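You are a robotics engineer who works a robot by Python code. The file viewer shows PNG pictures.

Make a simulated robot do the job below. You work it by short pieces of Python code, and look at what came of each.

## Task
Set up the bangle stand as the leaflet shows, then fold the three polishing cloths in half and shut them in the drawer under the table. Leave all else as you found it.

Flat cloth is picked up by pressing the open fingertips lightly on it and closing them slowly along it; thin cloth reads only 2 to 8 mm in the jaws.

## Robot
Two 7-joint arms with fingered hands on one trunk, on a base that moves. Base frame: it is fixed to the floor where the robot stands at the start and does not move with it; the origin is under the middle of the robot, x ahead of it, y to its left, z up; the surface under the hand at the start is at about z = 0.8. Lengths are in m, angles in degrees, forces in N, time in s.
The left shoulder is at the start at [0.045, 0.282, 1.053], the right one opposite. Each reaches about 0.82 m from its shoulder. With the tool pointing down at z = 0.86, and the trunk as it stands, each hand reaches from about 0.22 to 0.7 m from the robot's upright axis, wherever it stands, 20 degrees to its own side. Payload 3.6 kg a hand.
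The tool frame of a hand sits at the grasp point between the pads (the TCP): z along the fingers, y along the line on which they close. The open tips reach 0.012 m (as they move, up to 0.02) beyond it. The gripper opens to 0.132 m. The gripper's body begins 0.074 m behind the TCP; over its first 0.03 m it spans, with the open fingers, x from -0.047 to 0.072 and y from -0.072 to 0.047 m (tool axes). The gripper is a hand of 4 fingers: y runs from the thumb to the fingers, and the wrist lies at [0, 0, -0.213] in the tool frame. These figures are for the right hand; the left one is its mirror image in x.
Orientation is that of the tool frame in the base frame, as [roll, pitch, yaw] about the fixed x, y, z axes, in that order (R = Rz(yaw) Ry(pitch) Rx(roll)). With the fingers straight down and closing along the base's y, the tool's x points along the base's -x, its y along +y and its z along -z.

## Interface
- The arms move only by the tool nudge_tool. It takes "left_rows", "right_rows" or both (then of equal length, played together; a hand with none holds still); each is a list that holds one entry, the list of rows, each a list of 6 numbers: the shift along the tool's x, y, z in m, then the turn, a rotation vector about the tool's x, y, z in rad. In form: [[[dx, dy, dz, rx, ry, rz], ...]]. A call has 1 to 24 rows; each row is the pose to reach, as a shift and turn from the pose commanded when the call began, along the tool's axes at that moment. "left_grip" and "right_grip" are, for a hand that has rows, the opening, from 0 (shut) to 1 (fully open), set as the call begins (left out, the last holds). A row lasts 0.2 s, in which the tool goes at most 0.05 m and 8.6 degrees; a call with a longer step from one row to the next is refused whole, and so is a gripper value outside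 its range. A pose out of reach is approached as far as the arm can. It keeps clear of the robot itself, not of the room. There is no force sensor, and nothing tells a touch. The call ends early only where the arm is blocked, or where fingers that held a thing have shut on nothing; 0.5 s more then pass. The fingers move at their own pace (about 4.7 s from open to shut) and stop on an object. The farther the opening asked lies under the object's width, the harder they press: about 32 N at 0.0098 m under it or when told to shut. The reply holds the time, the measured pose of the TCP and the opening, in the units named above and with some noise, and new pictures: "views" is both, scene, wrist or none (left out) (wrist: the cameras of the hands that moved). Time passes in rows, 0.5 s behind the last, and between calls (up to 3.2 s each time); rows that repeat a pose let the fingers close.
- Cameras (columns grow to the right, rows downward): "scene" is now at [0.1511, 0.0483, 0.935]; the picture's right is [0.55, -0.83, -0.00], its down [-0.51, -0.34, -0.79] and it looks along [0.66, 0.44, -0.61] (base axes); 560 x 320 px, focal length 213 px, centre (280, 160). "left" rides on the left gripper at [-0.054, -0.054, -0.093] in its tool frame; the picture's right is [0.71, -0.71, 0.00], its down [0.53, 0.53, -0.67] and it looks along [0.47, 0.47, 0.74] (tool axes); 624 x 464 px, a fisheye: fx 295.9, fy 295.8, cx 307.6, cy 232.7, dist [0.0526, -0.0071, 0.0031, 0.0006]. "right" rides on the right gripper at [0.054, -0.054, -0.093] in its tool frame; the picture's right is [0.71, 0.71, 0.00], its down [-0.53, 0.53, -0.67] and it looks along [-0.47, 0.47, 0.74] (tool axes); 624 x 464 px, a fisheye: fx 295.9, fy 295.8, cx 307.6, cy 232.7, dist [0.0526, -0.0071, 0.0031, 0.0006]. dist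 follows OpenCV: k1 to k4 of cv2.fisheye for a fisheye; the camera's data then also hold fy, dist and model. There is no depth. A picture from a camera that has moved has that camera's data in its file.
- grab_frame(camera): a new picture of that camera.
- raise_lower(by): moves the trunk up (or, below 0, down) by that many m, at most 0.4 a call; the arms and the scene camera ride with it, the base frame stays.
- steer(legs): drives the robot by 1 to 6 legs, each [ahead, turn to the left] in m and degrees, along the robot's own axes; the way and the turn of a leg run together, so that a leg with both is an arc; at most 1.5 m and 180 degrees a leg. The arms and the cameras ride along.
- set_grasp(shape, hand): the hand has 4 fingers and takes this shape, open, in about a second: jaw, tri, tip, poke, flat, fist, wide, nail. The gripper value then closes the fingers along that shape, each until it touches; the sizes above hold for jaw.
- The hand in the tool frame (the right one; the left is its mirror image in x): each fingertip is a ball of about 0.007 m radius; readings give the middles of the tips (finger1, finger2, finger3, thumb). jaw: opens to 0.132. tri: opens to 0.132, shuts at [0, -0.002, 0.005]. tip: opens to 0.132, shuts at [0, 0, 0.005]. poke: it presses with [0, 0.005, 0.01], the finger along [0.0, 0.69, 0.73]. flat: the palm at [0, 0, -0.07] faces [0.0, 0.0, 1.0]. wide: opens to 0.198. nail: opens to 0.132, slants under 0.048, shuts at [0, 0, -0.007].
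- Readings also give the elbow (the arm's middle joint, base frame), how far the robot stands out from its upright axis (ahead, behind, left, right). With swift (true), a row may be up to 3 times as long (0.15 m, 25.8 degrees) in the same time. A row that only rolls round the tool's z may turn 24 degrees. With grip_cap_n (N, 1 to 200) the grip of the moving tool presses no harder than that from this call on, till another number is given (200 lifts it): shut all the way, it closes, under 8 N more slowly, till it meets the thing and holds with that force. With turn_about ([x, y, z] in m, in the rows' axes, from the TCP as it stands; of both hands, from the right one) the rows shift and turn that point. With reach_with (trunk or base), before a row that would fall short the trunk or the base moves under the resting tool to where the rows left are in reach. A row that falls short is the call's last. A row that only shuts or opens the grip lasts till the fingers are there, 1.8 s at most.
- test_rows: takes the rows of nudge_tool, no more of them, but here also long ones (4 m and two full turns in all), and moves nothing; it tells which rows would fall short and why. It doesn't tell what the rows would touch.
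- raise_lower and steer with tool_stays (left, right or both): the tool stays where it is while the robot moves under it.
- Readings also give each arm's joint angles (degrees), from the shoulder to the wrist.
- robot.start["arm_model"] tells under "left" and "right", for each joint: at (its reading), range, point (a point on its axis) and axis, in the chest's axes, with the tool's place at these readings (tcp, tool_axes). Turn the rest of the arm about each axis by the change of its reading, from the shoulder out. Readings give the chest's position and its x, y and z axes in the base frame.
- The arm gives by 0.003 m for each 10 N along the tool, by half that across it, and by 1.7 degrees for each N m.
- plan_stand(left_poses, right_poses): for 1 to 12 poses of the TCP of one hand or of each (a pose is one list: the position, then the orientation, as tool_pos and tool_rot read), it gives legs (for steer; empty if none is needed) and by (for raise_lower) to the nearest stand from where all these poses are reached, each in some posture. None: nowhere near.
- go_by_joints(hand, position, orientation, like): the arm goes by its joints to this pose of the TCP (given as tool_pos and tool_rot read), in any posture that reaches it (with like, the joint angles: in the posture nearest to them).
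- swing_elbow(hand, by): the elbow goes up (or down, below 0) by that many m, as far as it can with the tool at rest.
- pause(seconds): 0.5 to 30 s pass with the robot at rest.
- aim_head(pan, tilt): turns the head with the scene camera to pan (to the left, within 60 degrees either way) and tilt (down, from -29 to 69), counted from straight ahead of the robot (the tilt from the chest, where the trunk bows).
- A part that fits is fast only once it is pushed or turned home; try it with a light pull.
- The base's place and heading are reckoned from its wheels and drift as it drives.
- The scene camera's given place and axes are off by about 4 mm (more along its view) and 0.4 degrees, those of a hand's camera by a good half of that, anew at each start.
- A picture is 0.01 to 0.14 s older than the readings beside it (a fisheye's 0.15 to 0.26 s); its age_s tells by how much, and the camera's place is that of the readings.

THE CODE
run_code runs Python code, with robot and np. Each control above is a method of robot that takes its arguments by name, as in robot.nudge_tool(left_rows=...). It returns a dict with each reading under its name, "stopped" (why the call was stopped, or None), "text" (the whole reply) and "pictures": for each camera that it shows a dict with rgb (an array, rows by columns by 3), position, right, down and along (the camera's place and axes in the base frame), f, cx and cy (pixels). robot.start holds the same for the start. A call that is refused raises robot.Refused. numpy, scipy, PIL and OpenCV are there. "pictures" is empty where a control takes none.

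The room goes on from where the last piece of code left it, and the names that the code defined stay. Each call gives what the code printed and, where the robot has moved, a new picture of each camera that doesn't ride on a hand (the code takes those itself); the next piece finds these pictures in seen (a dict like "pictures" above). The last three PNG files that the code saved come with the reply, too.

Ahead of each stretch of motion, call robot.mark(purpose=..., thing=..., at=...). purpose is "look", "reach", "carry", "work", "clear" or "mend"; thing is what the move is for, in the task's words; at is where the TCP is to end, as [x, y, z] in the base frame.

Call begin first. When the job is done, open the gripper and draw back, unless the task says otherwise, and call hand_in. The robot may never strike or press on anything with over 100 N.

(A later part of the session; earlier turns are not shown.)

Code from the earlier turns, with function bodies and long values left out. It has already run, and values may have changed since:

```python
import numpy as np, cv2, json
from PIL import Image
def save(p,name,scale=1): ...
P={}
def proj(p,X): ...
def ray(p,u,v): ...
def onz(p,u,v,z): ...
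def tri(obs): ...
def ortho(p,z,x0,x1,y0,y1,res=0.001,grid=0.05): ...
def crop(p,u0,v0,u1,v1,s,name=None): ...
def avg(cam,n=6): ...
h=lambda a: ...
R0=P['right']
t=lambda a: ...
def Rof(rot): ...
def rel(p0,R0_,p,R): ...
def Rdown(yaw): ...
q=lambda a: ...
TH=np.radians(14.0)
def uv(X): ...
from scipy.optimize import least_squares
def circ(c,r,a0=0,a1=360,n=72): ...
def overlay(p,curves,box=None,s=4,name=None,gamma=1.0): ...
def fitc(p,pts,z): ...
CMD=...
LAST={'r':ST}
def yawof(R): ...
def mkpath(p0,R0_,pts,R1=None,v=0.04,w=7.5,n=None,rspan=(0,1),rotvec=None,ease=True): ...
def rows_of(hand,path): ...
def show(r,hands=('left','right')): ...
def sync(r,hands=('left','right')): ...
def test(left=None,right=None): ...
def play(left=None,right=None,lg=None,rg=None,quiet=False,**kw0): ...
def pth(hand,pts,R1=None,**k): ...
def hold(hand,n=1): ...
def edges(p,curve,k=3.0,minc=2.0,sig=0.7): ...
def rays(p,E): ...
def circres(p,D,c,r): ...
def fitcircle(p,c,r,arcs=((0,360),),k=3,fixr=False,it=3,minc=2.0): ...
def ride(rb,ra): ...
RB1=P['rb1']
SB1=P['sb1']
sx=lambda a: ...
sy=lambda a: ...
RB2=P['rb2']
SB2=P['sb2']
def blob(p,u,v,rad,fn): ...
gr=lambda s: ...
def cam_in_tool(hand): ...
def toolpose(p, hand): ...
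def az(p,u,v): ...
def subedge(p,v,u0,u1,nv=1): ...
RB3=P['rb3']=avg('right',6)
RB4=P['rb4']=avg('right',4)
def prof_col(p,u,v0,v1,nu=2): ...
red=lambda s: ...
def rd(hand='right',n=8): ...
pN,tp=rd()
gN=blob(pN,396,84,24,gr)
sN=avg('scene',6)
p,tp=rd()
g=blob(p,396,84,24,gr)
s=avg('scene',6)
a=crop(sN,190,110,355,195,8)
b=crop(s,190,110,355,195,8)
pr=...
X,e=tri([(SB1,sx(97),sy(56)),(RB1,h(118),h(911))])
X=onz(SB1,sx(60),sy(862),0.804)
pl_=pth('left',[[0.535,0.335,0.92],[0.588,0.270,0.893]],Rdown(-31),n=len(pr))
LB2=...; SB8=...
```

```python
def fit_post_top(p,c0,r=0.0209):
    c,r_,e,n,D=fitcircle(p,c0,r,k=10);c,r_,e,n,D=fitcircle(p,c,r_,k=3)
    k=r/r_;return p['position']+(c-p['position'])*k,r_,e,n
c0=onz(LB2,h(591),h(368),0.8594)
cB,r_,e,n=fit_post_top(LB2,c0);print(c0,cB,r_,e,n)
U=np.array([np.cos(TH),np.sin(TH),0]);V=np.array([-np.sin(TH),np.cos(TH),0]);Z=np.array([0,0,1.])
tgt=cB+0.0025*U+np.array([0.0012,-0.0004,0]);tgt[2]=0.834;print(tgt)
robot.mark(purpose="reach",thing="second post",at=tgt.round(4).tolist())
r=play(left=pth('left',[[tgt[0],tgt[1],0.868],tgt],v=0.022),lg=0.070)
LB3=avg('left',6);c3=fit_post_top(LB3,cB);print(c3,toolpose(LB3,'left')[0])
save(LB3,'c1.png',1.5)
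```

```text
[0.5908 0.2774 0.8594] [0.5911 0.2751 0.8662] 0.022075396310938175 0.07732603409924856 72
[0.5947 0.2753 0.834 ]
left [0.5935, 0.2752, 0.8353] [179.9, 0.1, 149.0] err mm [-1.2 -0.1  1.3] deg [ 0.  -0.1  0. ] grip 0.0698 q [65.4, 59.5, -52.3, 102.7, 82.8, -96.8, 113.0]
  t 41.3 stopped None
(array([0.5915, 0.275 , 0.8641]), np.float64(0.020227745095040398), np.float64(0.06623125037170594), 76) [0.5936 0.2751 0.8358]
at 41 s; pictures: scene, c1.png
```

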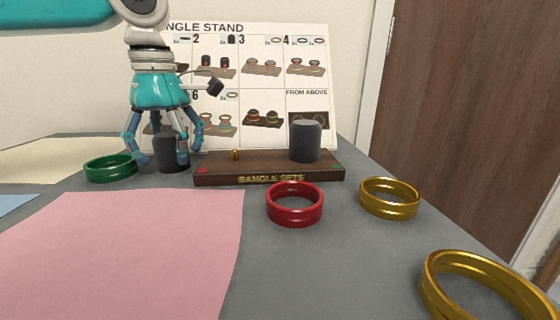

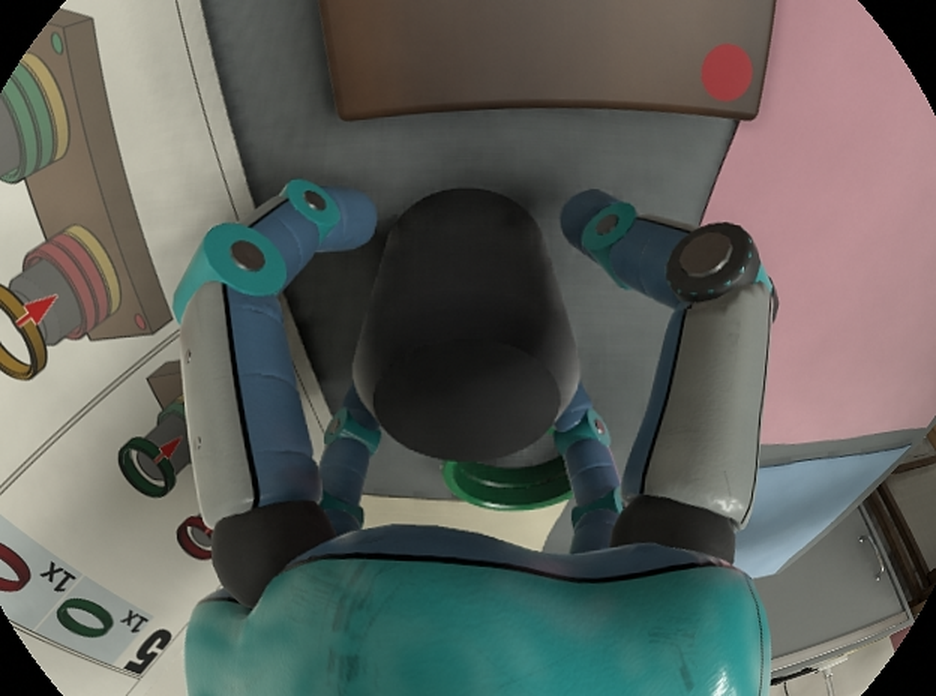

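```python
r=play(left=hold('left',1),lg=0.0);print(r['left_fingertips'])
LB4=avg('left',6);print(fit_post_top(LB4,c3[0]),toolpose(LB4,'left')[0])
robot.mark(purpose="carry",thing="second post",at=[0.604,0.170,0.945])
p_=CMD['left'][0]
pa=pth('left',[[p_[0],p_[1]-0.002,0.875],[0.598,0.235,0.93],[0.604,0.170,0.945]],v=0.03)
if test(pa):
    r=play(left=pa);print(r['left_fingertips'])
    LB5=avg('left',6);SB9=avg('scene',6)
    save(LB5,'c1.png',2);crop(SB9,190,40,280,180,7,'c2.png')
```

```text
left [0.5935, 0.2754, 0.8352] [179.9, 0.1, 149.0] err mm [-1.2  0.1  1.2] deg [ 0.  -0.1  0. ] grip 0.0495 q [65.4, 59.6, -52.3, 102.7, 82.8, -96.9, 113.0]
  t 42.9 stopped None
[[-0.0308, 0.0005, 0.0035], [-0.0003, 0.0299, 0.0043], [0.0287, 0.0004, 0.0038], [-0.0003, -0.0288, 0.0042]]
(array([0.5918, 0.2754, 0.8654]), np.float64(0.021328828401066945), np.float64(0.07830952323279079), 74) [0.5935 0.2752 0.8357]
left [0.6032, 0.1699, 0.9458] [180.0, 0.1, 149.0] err mm [-0.8 -0.1  0.8] deg [-0.1 -0.1  0. ] grip 0.0495 q [89.9, 49.7, -62.3, 94.6, 96.3, -100.2, 123.5]
  t 45.3 stopped None
[[-0.0308, 0.0005, 0.0035], [-0.0003, 0.0299, 0.0043], [0.0287, 0.0004, 0.0038], [-0.0003, -0.0288, 0.0042]]
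at 45 s; pictures: scene, c1.png, c2.png
```

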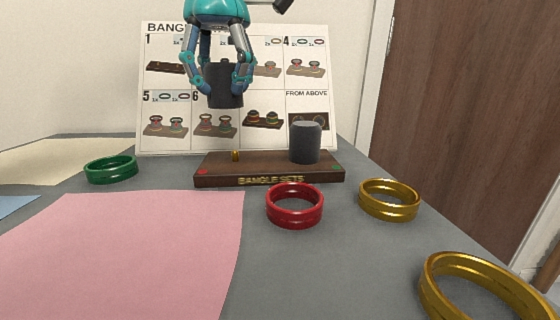

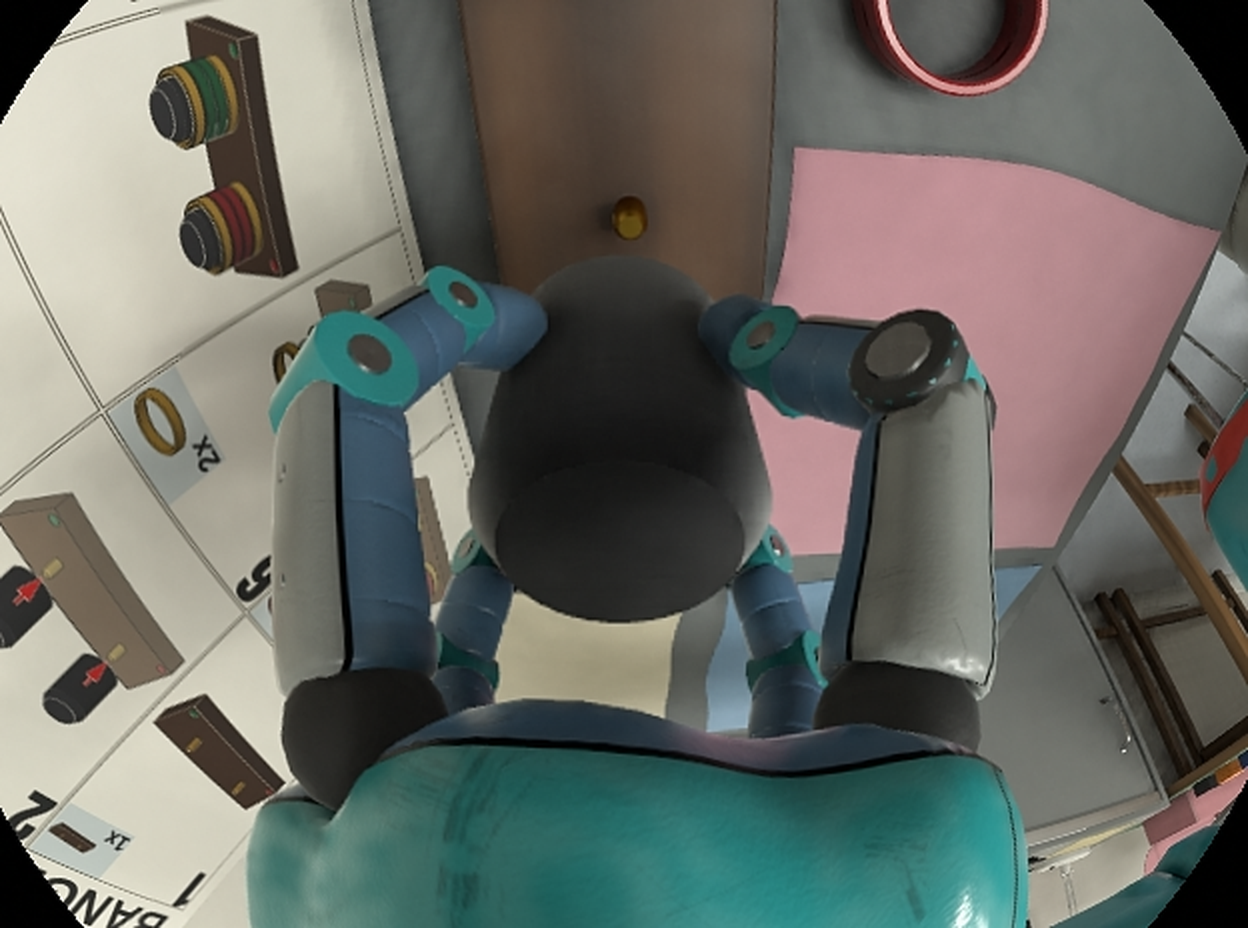

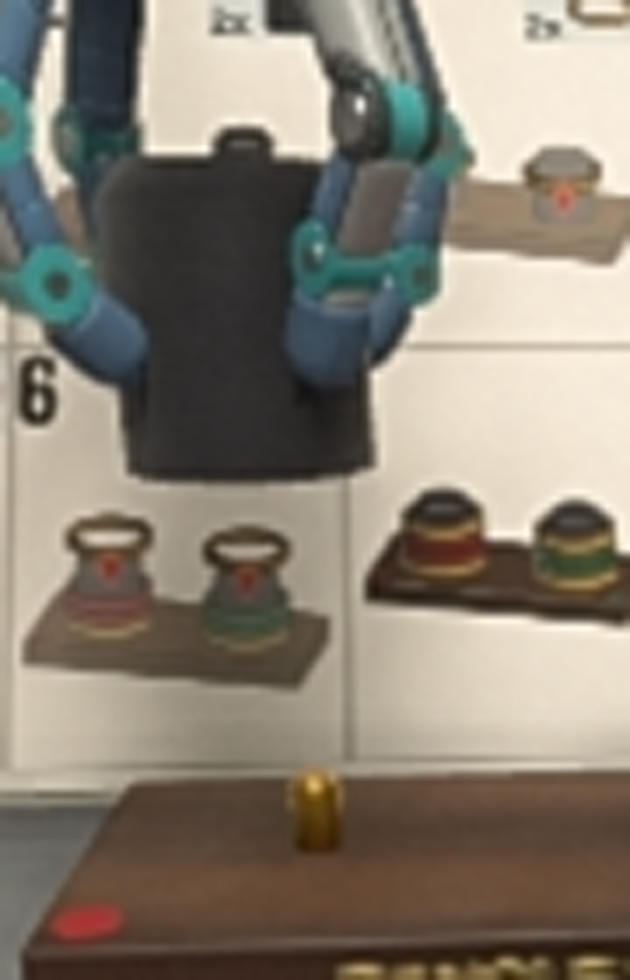

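```python
print(SB9['position'],SB9['along'],SB2['position'],SB2['along'],r['chest position'])
tp,tR=toolpose(LB5,'left');print('tcp',tp)
azc=np.degrees(np.arctan2(*(LB5['position']-tp)[[1,0]]))
ct=fit_post_top(LB5,tp+[-0.002,0,0.0295]);print('top',ct,ct[0]-tp)
cb,rb_,e,n,D=fitcircle(LB5,[ct[0][0],ct[0][1],ct[0][2]-0.0615],0.027,arcs=((azc-55,azc+55),),k=6,fixr=True);print('bot',cb,e,n,cb-tp)
yel=lambda s:s[...,0]+s[...,1]-2*s[...,2]
cpg,rp,e,n,D=fitcircle(LB5,onz(LB5,h(630),h(227),0.840),0.0036,k=1.5);print('peg',cpg,rp,e,n)
for z in (0.836,0.84,0.843):print(z,onz(LB5,*proj(LB5,cpg),z))
bp=[];bg=[]
for v in (99,102,104):
    a,b=subedge(SB9,v,204,212),subedge(SB9,v,239,247);A,B=az(SB9,a,v),az(SB9,b,v);print(v,a,b,(A+B)/2,A-B);bp.append((A+B)/2)
for v in (156,158):
    a,b=subedge(SB9,v,228,235),subedge(SB9,v,236,242);A,B=az(SB9,a,v),az(SB9,b,v);print(v,a,b,(A+B)/2,A-B);bg.append((A+B)/2)
def solve_align(Sp,bpost,bpeg,Hp,cpost,cpeg):
    # scene: lateral offset; hand camera: offset across its view
    d=np.hypot(*(cpost[:2]-Sp['position'][:2]));b=np.radians((bpost+bpeg)/2);n1=np.array([-np.sin(b),np.cos(b)]);e1=d*np.radians(bpeg-bpost)
    w=cpeg[:2]-Hp['position'][:2];w/=np.linalg.norm(w);n2=np.array([-w[1],w[0]]);e2=n2@(cpeg[:2]-cpost[:2])
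    return np.linalg.solve(np.array([n1,n2]),[e1,e2])
dl=solve_align(SB9,np.mean(bp),np.mean(bg),LB5,cb,cpg);print('shift',dl,'hand only',cpg-cb)
overlay(LB5,[circ(ct[0],0.0209),circ(cb,0.027),circ(cpg,rp,n=12)],(220,80,400,320),4,'c1.png',0.6)
```

```text
[0.287  0.0202 0.9627] [ 0.9068  0.193  -0.3748] [0.2869 0.0203 0.9603] [ 0.9069  0.1929 -0.3747] [0.1333, 0.0007, 1.0539]
tcp [0.6031 0.17   0.9464]
top (array([0.6014, 0.1705, 0.9761]), np.float64(0.02097496554758644), np.float64(0.08962702490408064), 83) [-0.0017  0.0005  0.0297]
bot [0.6014 0.1704 0.9146] 0.028863702431892665 26 [-0.0018  0.0004 -0.0318]
peg [0.5995 0.1613 0.84  ] 0.004114079569875038 0.09345955849709942 90
0.836 [0.5991 0.1626 0.836 ]
0.84 [0.5995 0.1613 0.84  ]
0.843 [0.5998 0.1603 0.843 ]
99 206.64083207088387 242.5151565053851 26.06842835110917 8.77243597904437
102 207.09726190798926 242.84650241569625 26.04122535096588 8.788794762116389
104 207.47736307713538 243.10309915988623 26.00940624348564 8.79098138639506
156 231.7664587095715 237.41656173927643 24.89106547673518 1.5489049829135162
158 232.01784043832689 237.712852969815 24.86295707723629 1.5674809032486472
shift [-0.002  -0.0088] hand only [-0.0019 -0.0091 -0.0746]
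at 45 s; pictures: c1.png
```

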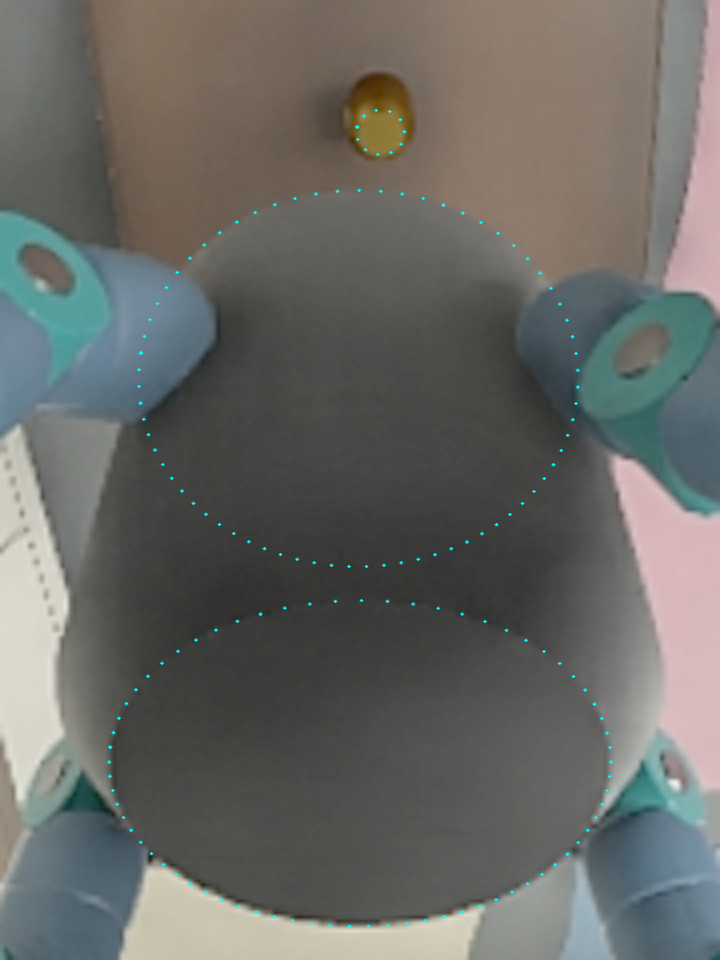

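```python
robot.mark(purpose="carry",thing="second post",at=[0.602,0.1611,0.853])
r=play(left=pth('left',[[0.6022,0.162,0.91],[0.602,0.1611,0.878]],v=0.025))
S=avg('scene',6);LB6=avg('left',4)
bp=[]
for v in (141,143):
    a,b=subedge(S,v,212,222),subedge(S,v,246,255);A,B=az(S,a,v),az(S,b,v);print(v,a,b,(A+B)/2,A-B);bp.append((A+B)/2)
crop(S,195,100,275,180,8,'c2.png')
off=np.radians(np.mean(bp)-np.mean(bg))*0.346;print('lateral off mm',off*1000)
if abs(off)<0.0015:
    robot.mark(purpose="work",thing="second post onto the left peg",at=[0.602,0.1611,0.853])
    r=play(left=pth('left',[[0.602,0.1611,0.849]],v=0.007))
    LB7=avg('left',4);S=avg('scene',6);crop(S,190,110,355,195,8,'c1.png');save(LB7,'c3.png',1.5)
```

```text
left [0.6009, 0.1612, 0.879] [179.9, 0.0, 149.0] err mm [-1.1  0.1  1. ] deg [ 0.1 -0.1  0. ] grip 0.0495 q [83.8, 47.4, -65.3, 96.8, 90.1, -94.5, 125.2]
  t 46.7 stopped None
141 212.83785358919687 249.53586747522556 25.358107500324504 9.719659530828757
143 216.3567717906841 249.72212230215828 24.930248903491417 8.904723008785115
lateral off mm 1.6133781023432014
at 47 s; pictures: scene, c2.png
```

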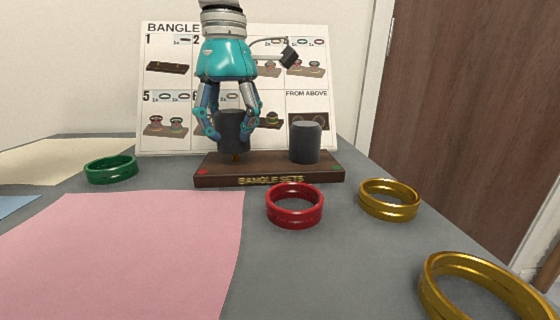

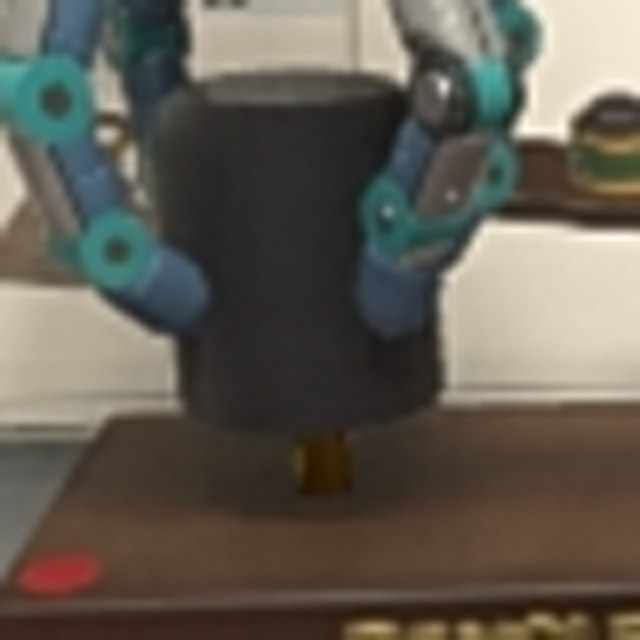

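```python
robot.mark(purpose="work",thing="second post onto the left peg",at=[0.602,0.1611,0.853])
r=play(left=pth('left',[[0.602,0.1609,0.845]],v=0.007))
LB7=avg('left',4);S=avg('scene',6);crop(S,190,110,355,195,8,'c1.png');save(LB7,'c3.png',1.5)
```

```text
left [0.6013, 0.1605, 0.8555] [179.8, 0.5, 149.0] err mm [-0.7 -0.4 10.5] deg [-0.1 -0.5  0. ] grip 0.0499 q [81.4, 46.8, -66.3, 96.9, 87.5, -92.4, 125.1]
  t 48.5 stopped None
at 49 s; pictures: scene, c1.png, c3.png
```

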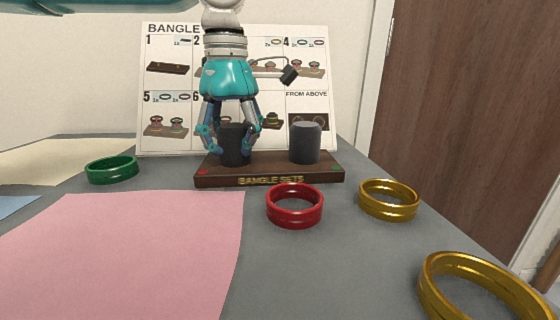

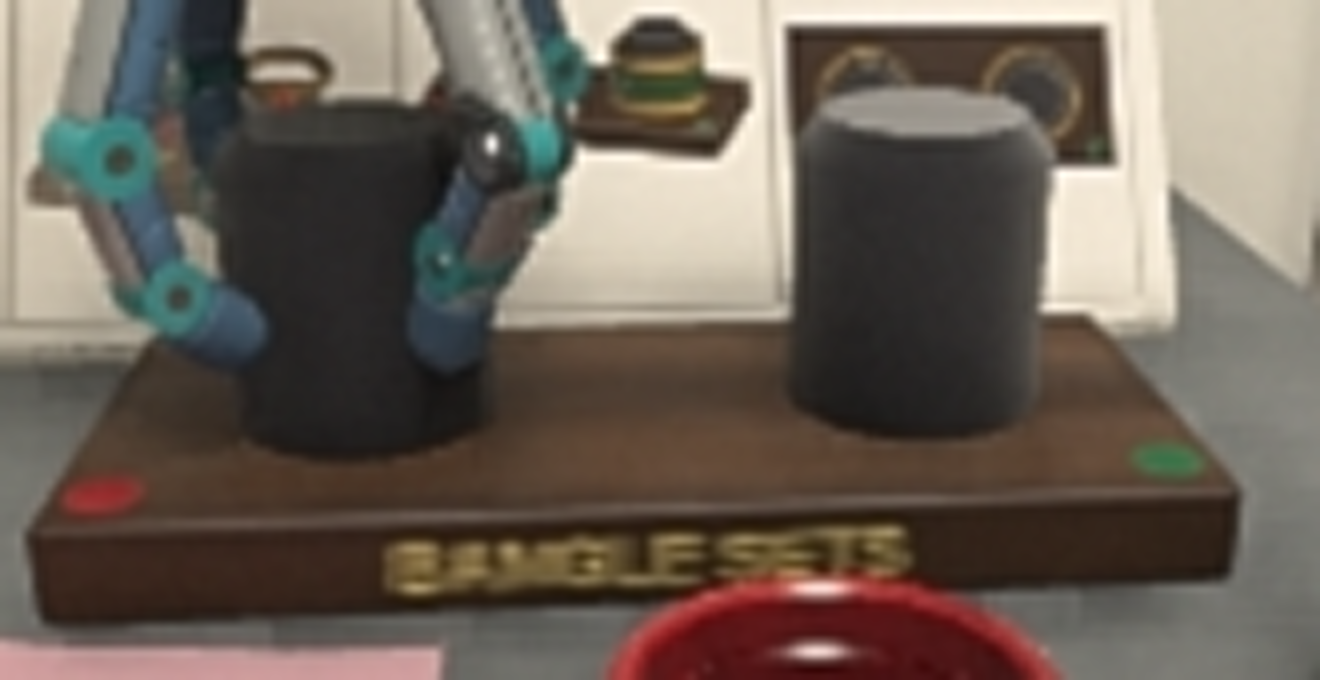

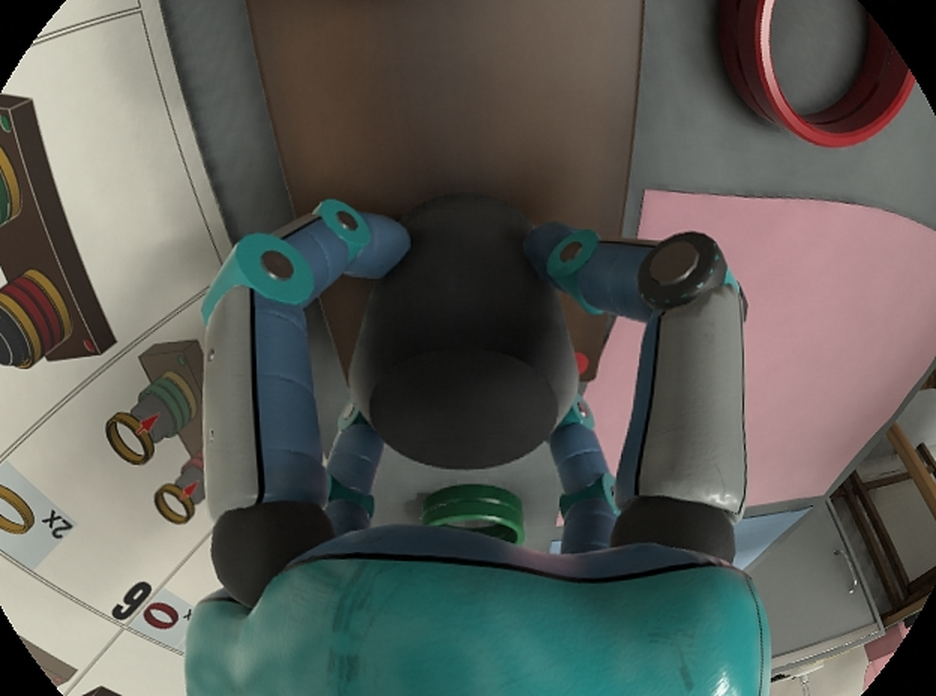

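```python
RA1,RA2=P['ra1'],P['ra2']
def ringmodel(c,zt,H,ro,ri):
    return [circ([c[0],c[1],zt+H],ro),circ([c[0],c[1],zt+H],ri),circ([c[0],c[1],zt],ro),circ([c[0],c[1],zt],ri)]
pts1=[(h(128),h(150)),(h(240),h(267)),(h(205),h(46)),(h(150),h(228)),(h(150),h(75)),(h(320),h(170))]
pts2=[(h(2),h(185)),(h(140),h(350)),(h(90),h(71)),(h(50),h(305)),(h(215),h(250))]
for z in (0.816,0.819,0.822,0.825): print(z,fitc(RA1,pts1,z),fitc(RA2,pts2,z))
a=crop(RA1,55,10,185,145,7);b=crop(RA2,0,20,140,180,6)
Image.fromarray(a).save('c1.png');Image.fromarray(b).save('c2.png')
crop(SB8,410,240,560,320,9,'c3.png')
```

```text
0.816 [ 0.4191 -0.1017  0.0357] [ 0.4188 -0.1018  0.0355]
0.819 [ 0.4172 -0.1004  0.0351] [ 0.416  -0.1     0.0345]
0.822 [ 0.4153 -0.0992  0.0344] [ 0.4133 -0.0982  0.0336]
0.825 [ 0.4134 -0.098   0.0338] [ 0.4105 -0.0963  0.0326]
at 49 s; pictures: c1.png, c2.png, c3.png
```

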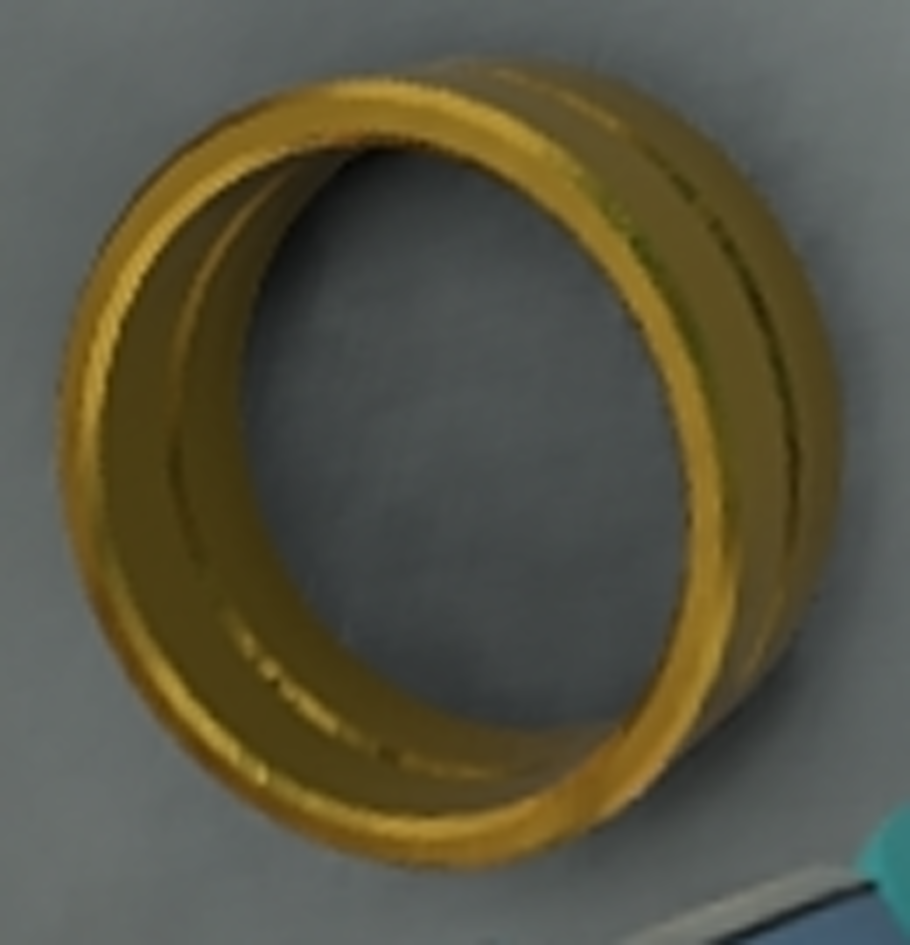

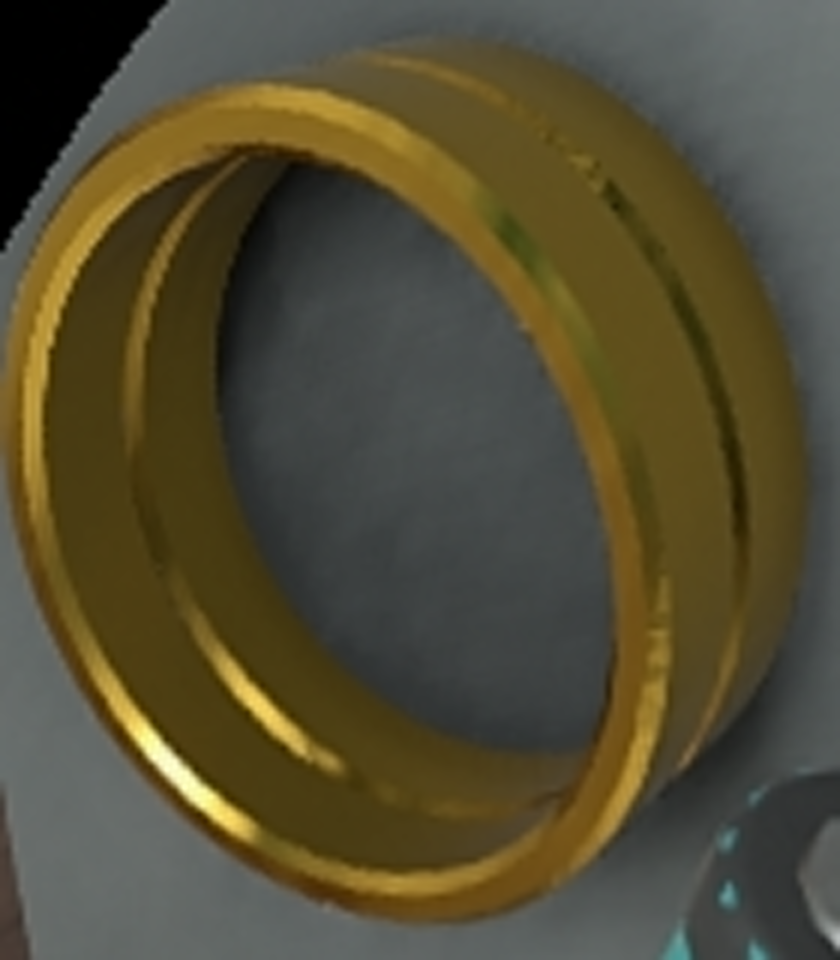

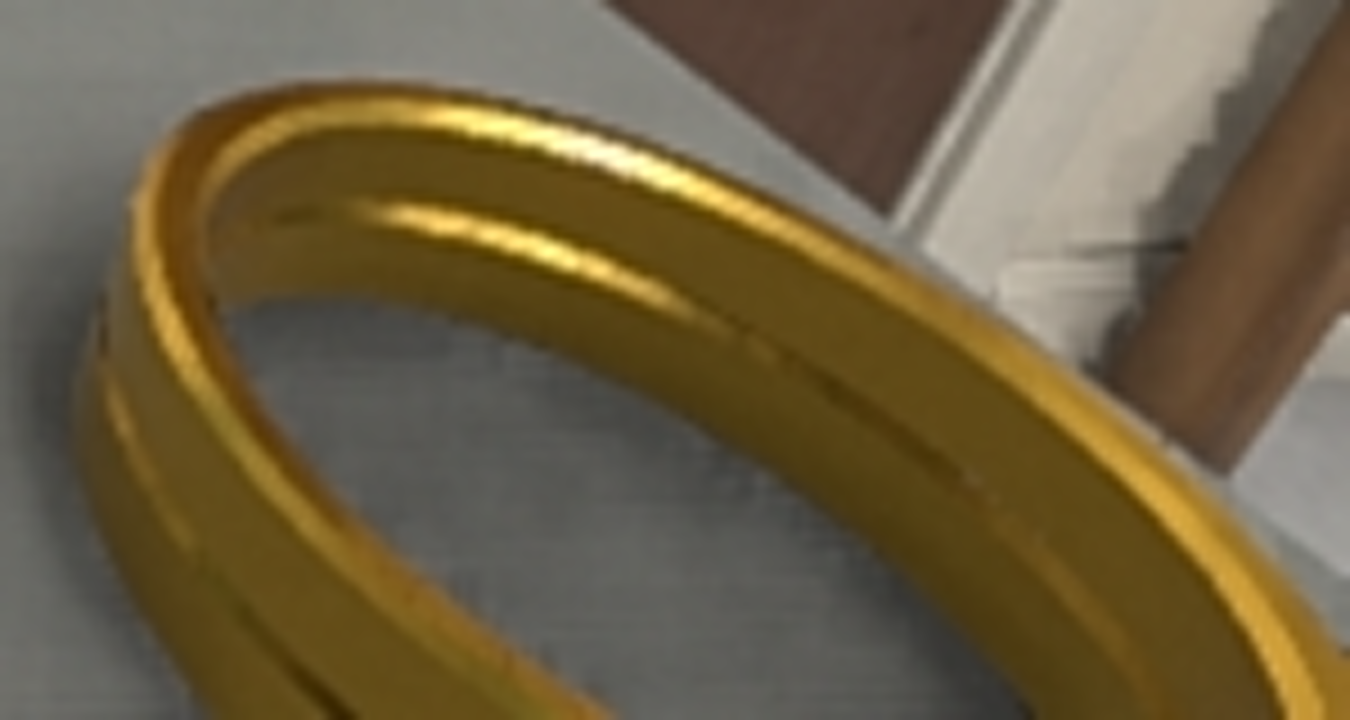

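```python
def ring_arcs(p,c,z0,H,ro,ri,ch=0.0008):
    d=p['position']-np.array([c[0],c[1],z0]);a=np.degrees(np.arctan2(d[1],d[0]));rho=np.hypot(d[0],d[1])
    so=np.degrees(np.arccos(np.clip(ro/rho,-1,1))) if rho>ro else 0
    out=[('ot',z0+H-ch,ro-0.0001,a+so+12,a+360-so-12)]
    if so>25: out.append(('ob',z0+ch,ro,a-so+12,a+so-12))
    out.append(('it',z0+H-ch,ri,a-45,a+45)); out.append(('ib',z0+ch,ri,a+180-50,a+180+50))
    return out
def satim(p):
    im=p['rgb'].astype(float);s=(im.max(2)-im.min(2))/(im.max(2)+15)
    q=dict(p);q['rgb']=np.repeat((s*255)[...,None],3,2);return q
def ring_obs(p,c,z0,H,ro,ri,k,use=('ot','ob','it','ib'),sat=True):
    q=satim(p) if sat else p;o=[]
    for nm,z,r,a,b in ring_arcs(p,c,z0,H,ro,ri):
        if nm not in use: continue
        E=edges(q,circ([c[0],c[1],z],r,a,b,max(8,int((b-a)/5))),k,6)
        if len(E): o.append((nm,rays(p,E)))
    return o
def ring_res(p,o,c,z0,H,ro,ri,ch=0.0008):
    return np.concatenate([circres(p,D,[c[0],c[1],z0+H-ch if nm[1]=='t' else z0+ch],ro if nm[0]=='o' else ri) for nm,D in o])*1000
def fit_full(ps,x,k0=6):
    x=np.array(x,float)
    for k in (k0,3,2):
        os_=[ring_obs(p,x[:2],*x[2:],k) for p in ps]
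        f=least_squares(lambda x:np.concatenate([ring_res(p,o,x[:2],*x[2:]) for p,o in zip(ps,os_)]),x,loss='cauchy',f_scale=0.3,x_scale=0.001);x=f.x
    return x,np.median(abs(f.fun)),len(f.fun)
xg=fit_full([RA1,RA2],[0.4185,-0.101,0.7975,0.02,0.035,0.030]);print('gold1',xg)
xr=fit_full([R0,RA1],[0.504,0.043,0.7975,0.024,0.035,0.030]);print('red',xr)
xgr=fit_full([LB2,LB7],[0.548,0.355,0.8035,0.022,0.035,0.030]);print('green',xgr)
x=xg[0];overlay(RA1,ringmodel(x[:2],*x[2:]),(55,10,185,145),6,'c1.png')
x=xr[0];overlay(R0,ringmodel(x[:2],*x[2:]),(195,145,305,245),7,'c2.png')
x=xgr[0];overlay(LB2,ringmodel(x[:2],*x[2:]),(275,195,385,295),7,'c3.png')
```

```text
gold1 (array([ 0.4194, -0.1026,  0.7903,  0.0244,  0.0363,  0.0312]), np.float64(0.13667974751063738), 191)
red (array([0.5069, 0.0441, 0.7977, 0.0233, 0.0346, 0.0292]), np.float64(0.14382548160485342), 184)
green (array([0.5446, 0.3572, 0.8   , 0.0291, 0.0334, 0.0326]), np.float64(0.7265066742497341), 173)
at 49 s; pictures: c1.png, c2.png, c3.png
```

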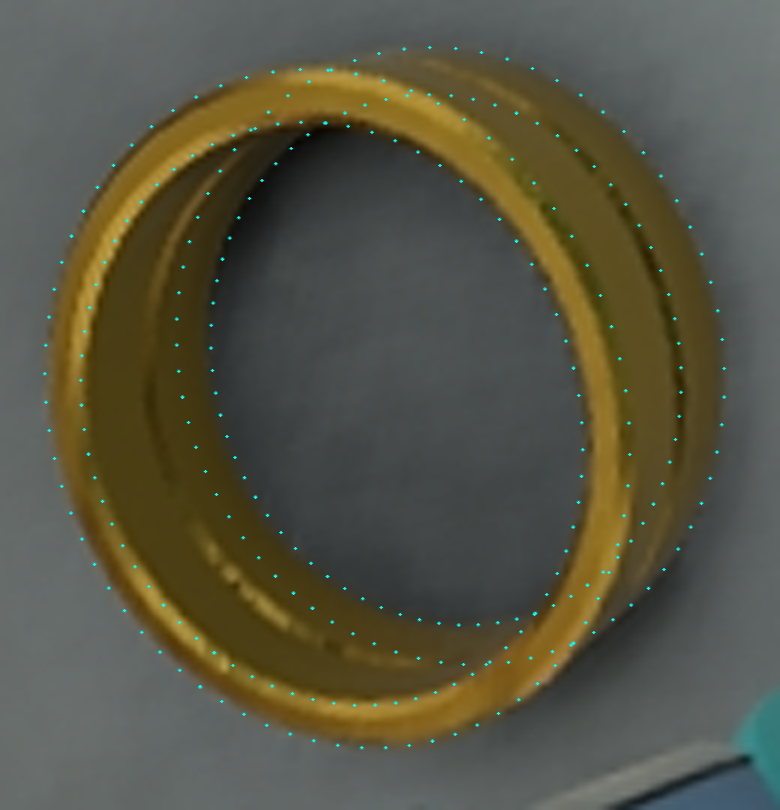

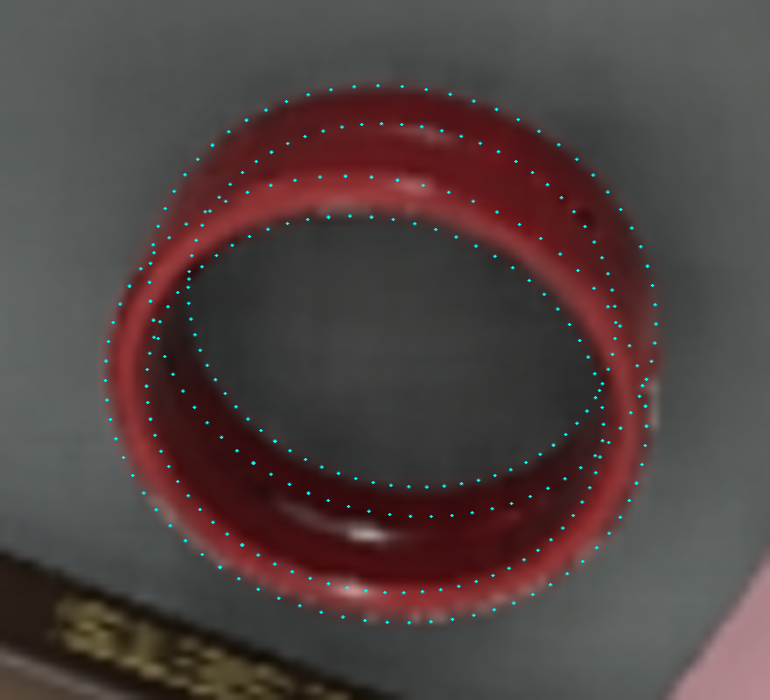

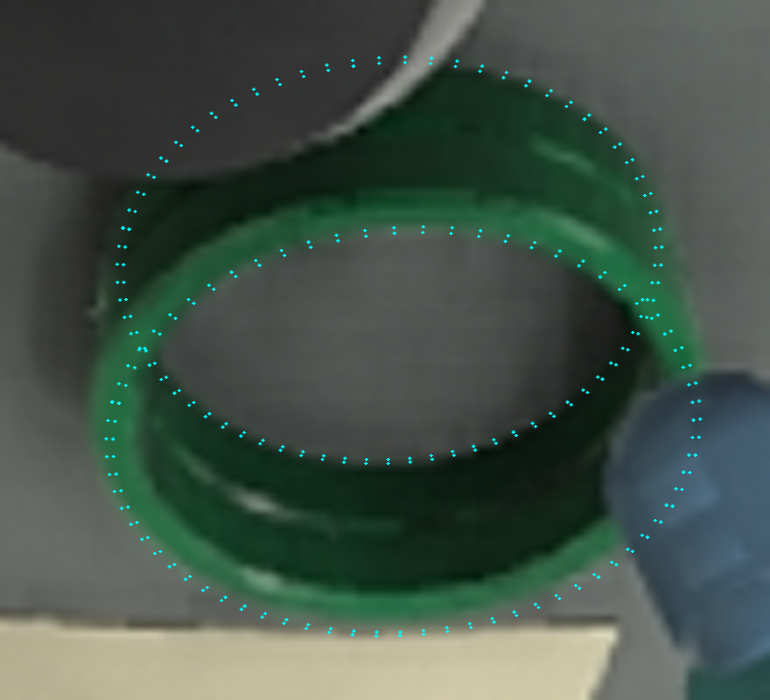

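```python
RO,RI,HH=0.0346,0.0296,0.012
BIAS={'left':Rdown(-31).T@np.array([0.0029,-0.0005,0]),'right':Rdown(59).T@np.array([-0.0006,0,0])}
def shot(hand,n=4):
    p=avg(hand,n);tp,tR=toolpose(p,hand);p['tcp']=tp;p['tR']=tR;p['position']=p['position']+tR@BIAS[hand];return p
def fit_ring(p,c,z0,H,free_z=True,use=('ot','ob','it','ib'),k0=8):
    x=np.array([c[0],c[1],z0])
    for k in (k0,4,2):
        o=ring_obs(p,x[:2],x[2],H,RO,RI,k,use)
        f=least_squares(lambda y:ring_res(p,o,y[:2],y[2] if free_z else z0,H,RO,RI),x,loss='cauchy',f_scale=0.3 if k<5 else 1.0,x_scale=0.001);x=f.x
    return x,round(float(np.median(abs(f.fun))),2),len(f.fun)
c=fitc(RB3,[(h(945),h(60)),(h(1040),h(157)),(h(1143),h(40)),(h(985),h(138))],0.8215);print(c)
print(fit_ring(RB3,c,0.7975,0.024,False), fit_ring(RB4,c,0.7975,0.024,False))
G2c=np.array([c[0],c[1]])
hov=[G2c[0]+0.002,G2c[1]+0.002,0.862]
p_=CMD['left'][0].copy()
pa=mkpath(np.array([p_[0],p_[1],0.853]),CMD['left'][1],[[p_[0],p_[1],0.893],[0.588,0.135,0.917],[0.562,-0.02,0.905],hov],v=0.035)
print(len(pa),test(pa+[(np.array([hov[0],hov[1],0.815]),Rdown(-31))]))
```

```text
[ 0.5462 -0.065   0.0337]
(array([ 0.5494, -0.0674,  0.7975]), 0.58, 57) (array([ 0.5462, -0.0653,  0.7975]), 0.4, 59)
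12 True
at 49 s; pictures: scene
```

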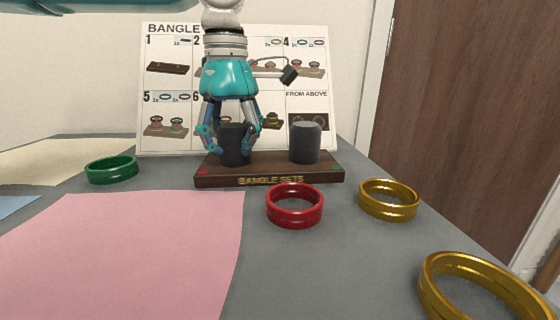

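```python
robot.mark(purpose="clear",thing="second post",at=[0.602,0.161,0.9])
play(left=pth('left',[[p_[0],p_[1],0.854]],n=3),lg=0.092,quiet=True)
robot.mark(purpose="reach",thing="gold bangle",at=np.round(hov,4).tolist())
r=play(left=pth('left',[[p_[0],p_[1],0.893],[0.588,0.135,0.917],[0.562,-0.02,0.905],hov],v=0.035))
p=shot('left');x=fit_ring(p,G2c,0.8035,0.024);print(x,fit_ring(p,G2c,0.8035,0.024,False),p['tcp'])
overlay(p,ringmodel(x[0][:2],x[0][2],0.024,RO,RI),None,2,'c1.png');LG=p
```

```text
left [0.5471, -0.0636, 0.8631] [179.9, -0.1, 149.0] err mm [-1.1 -0.6  1.1] deg [ 0.1  0.  -0. ] grip 0.0917 q [94.9, 13.0, -70.8, 77.3, 88.7, -92.0, 141.9]
  t 52.5 stopped None
(array([ 0.5498, -0.0695,  0.8011]), 0.17, 98) (array([ 0.5503, -0.0705,  0.8035]), 0.46, 99) [ 0.5476 -0.0638  0.8636]
at 53 s; pictures: scene, c1.png
```

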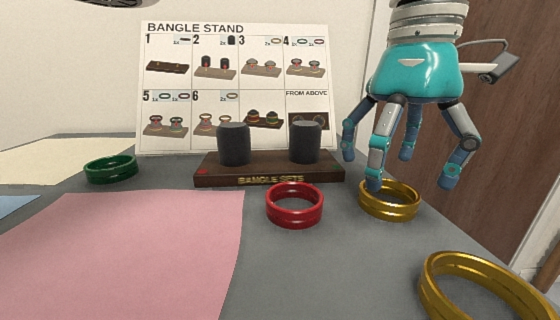

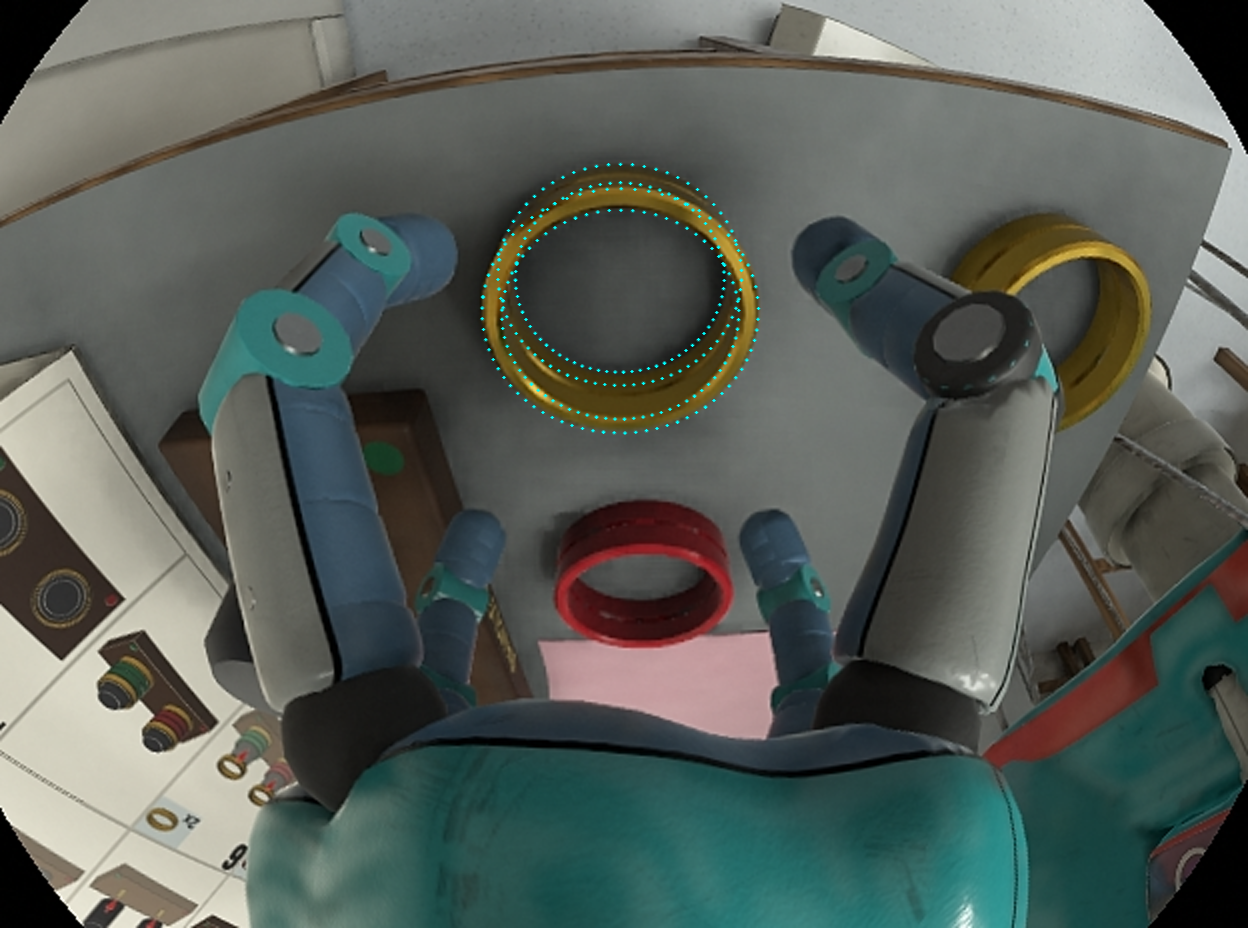

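```python
def err(hand): return np.array(LAST['r'][hand+'_tool_pos'])-CMD[hand][0]
ERR={'left':np.array([-0.001,-0.0002,0.0013]),'right':np.array([-0.0012,-0.0002,0.0018])}
c=x[0];tg=np.array([c[0],c[1],c[2]+0.024])-ERR['left']
robot.mark(purpose="reach",thing="gold bangle",at=np.round(tg,4).tolist())
r=play(left=pth('left',[[tg[0],tg[1],0.845],tg],v=0.02),lg=0.083)
p=shot('left');x=fit_ring(p,c,c[2],0.024,k0=5);print(x,p['tcp'])
S=avg('scene',4);crop(S,335,140,455,240,8,'c2.png')
overlay(p,ringmodel(x[0][:2],x[0][2],0.024,RO,RI),(170,60,450,300),4,'c1.png')
```

```text
left [0.5491, -0.07, 0.825] [180.0, -0.1, 149.0] err mm [-1.7 -0.7  1.2] deg [0.1 0.1 0. ] grip 0.0827 q [91.8, 10.5, -73.1, 74.9, 85.6, -89.0, 140.9]
  t 53.8 stopped None
(array([ 0.5497, -0.0694,  0.8022]), 0.34, 99) [ 0.5493 -0.07    0.8253]
at 54 s; pictures: scene, c2.png, c1.png
```

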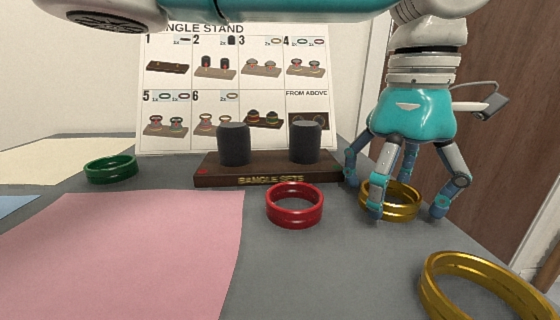

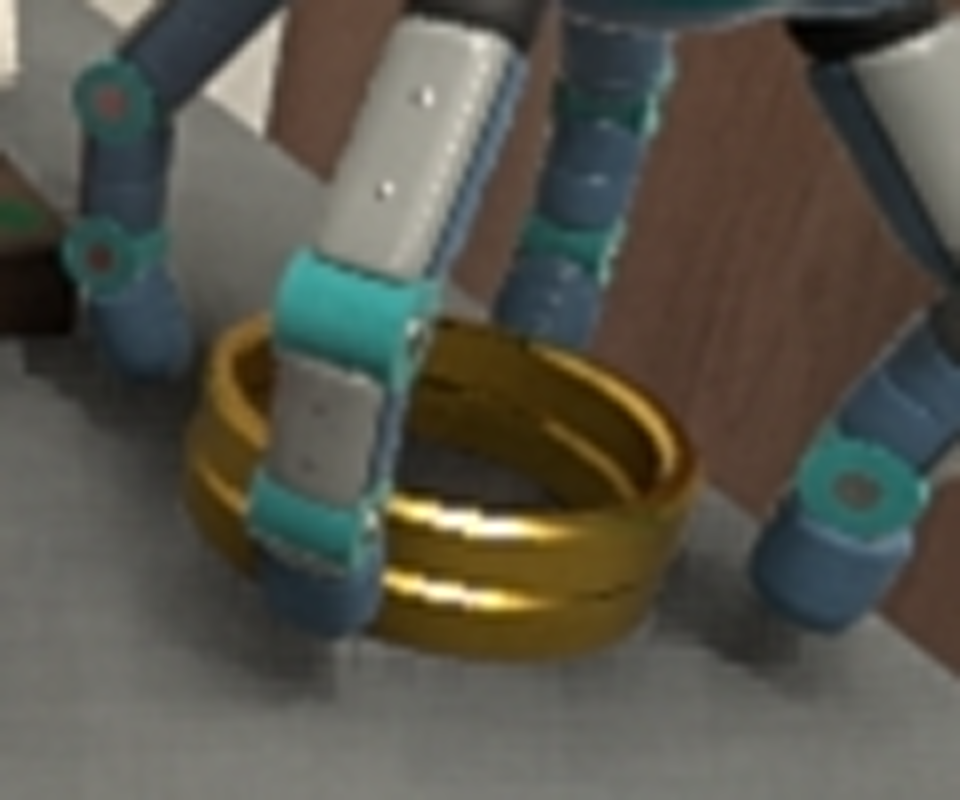

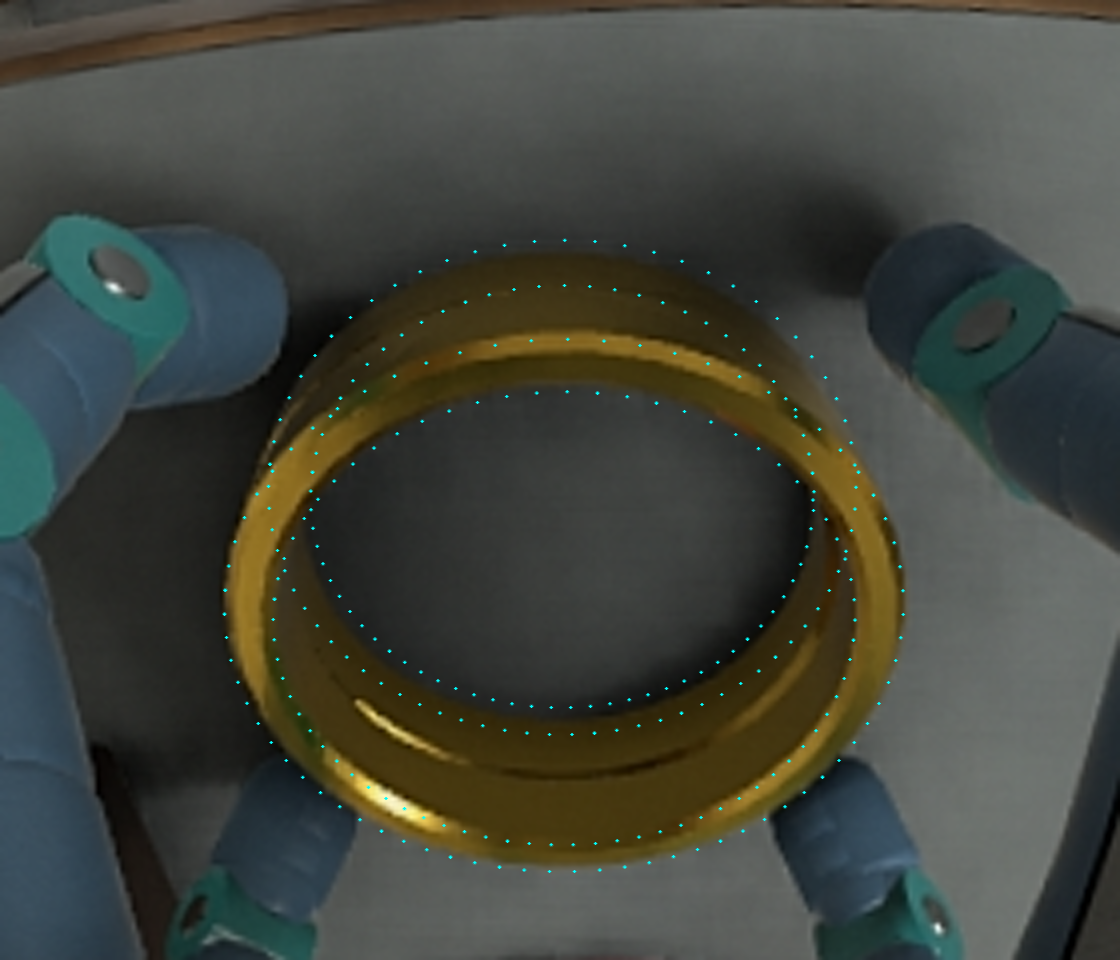

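```python
xf=fit_full([LG,p],[0.5497,-0.0694,0.802,0.023,0.0346,0.0296],4);print(xf)
r=play(left=hold('left',1),lg=0.0,grip_cap_n=8);print(r['left_fingertips'])
p=shot('left');S=avg('scene',4);crop(S,335,140,455,240,8,'c2.png');crop(p,170,60,450,300,4,'c1.png')
```

```text
(array([ 0.5504, -0.0718,  0.807 ,  0.022 ,  0.0336,  0.0286]), np.float64(0.18153475091242308), 196)
left [0.5494, -0.0698, 0.8253] [179.9, -0.1, 149.1] err mm [-1.4 -0.5  1.5] deg [0.1 0.  0.1] grip 0.0628 q [91.8, 10.6, -73.1, 74.9, 85.6, -89.0, 140.9]
  t 55.2 stopped None
[[-0.0379, -0.0002, 0.0052], [-0.0001, 0.038, 0.0051], [0.0381, -0.0003, 0.0058], [0.0003, -0.0382, 0.0052]]
at 55 s; pictures: scene, c2.png, c1.png
```

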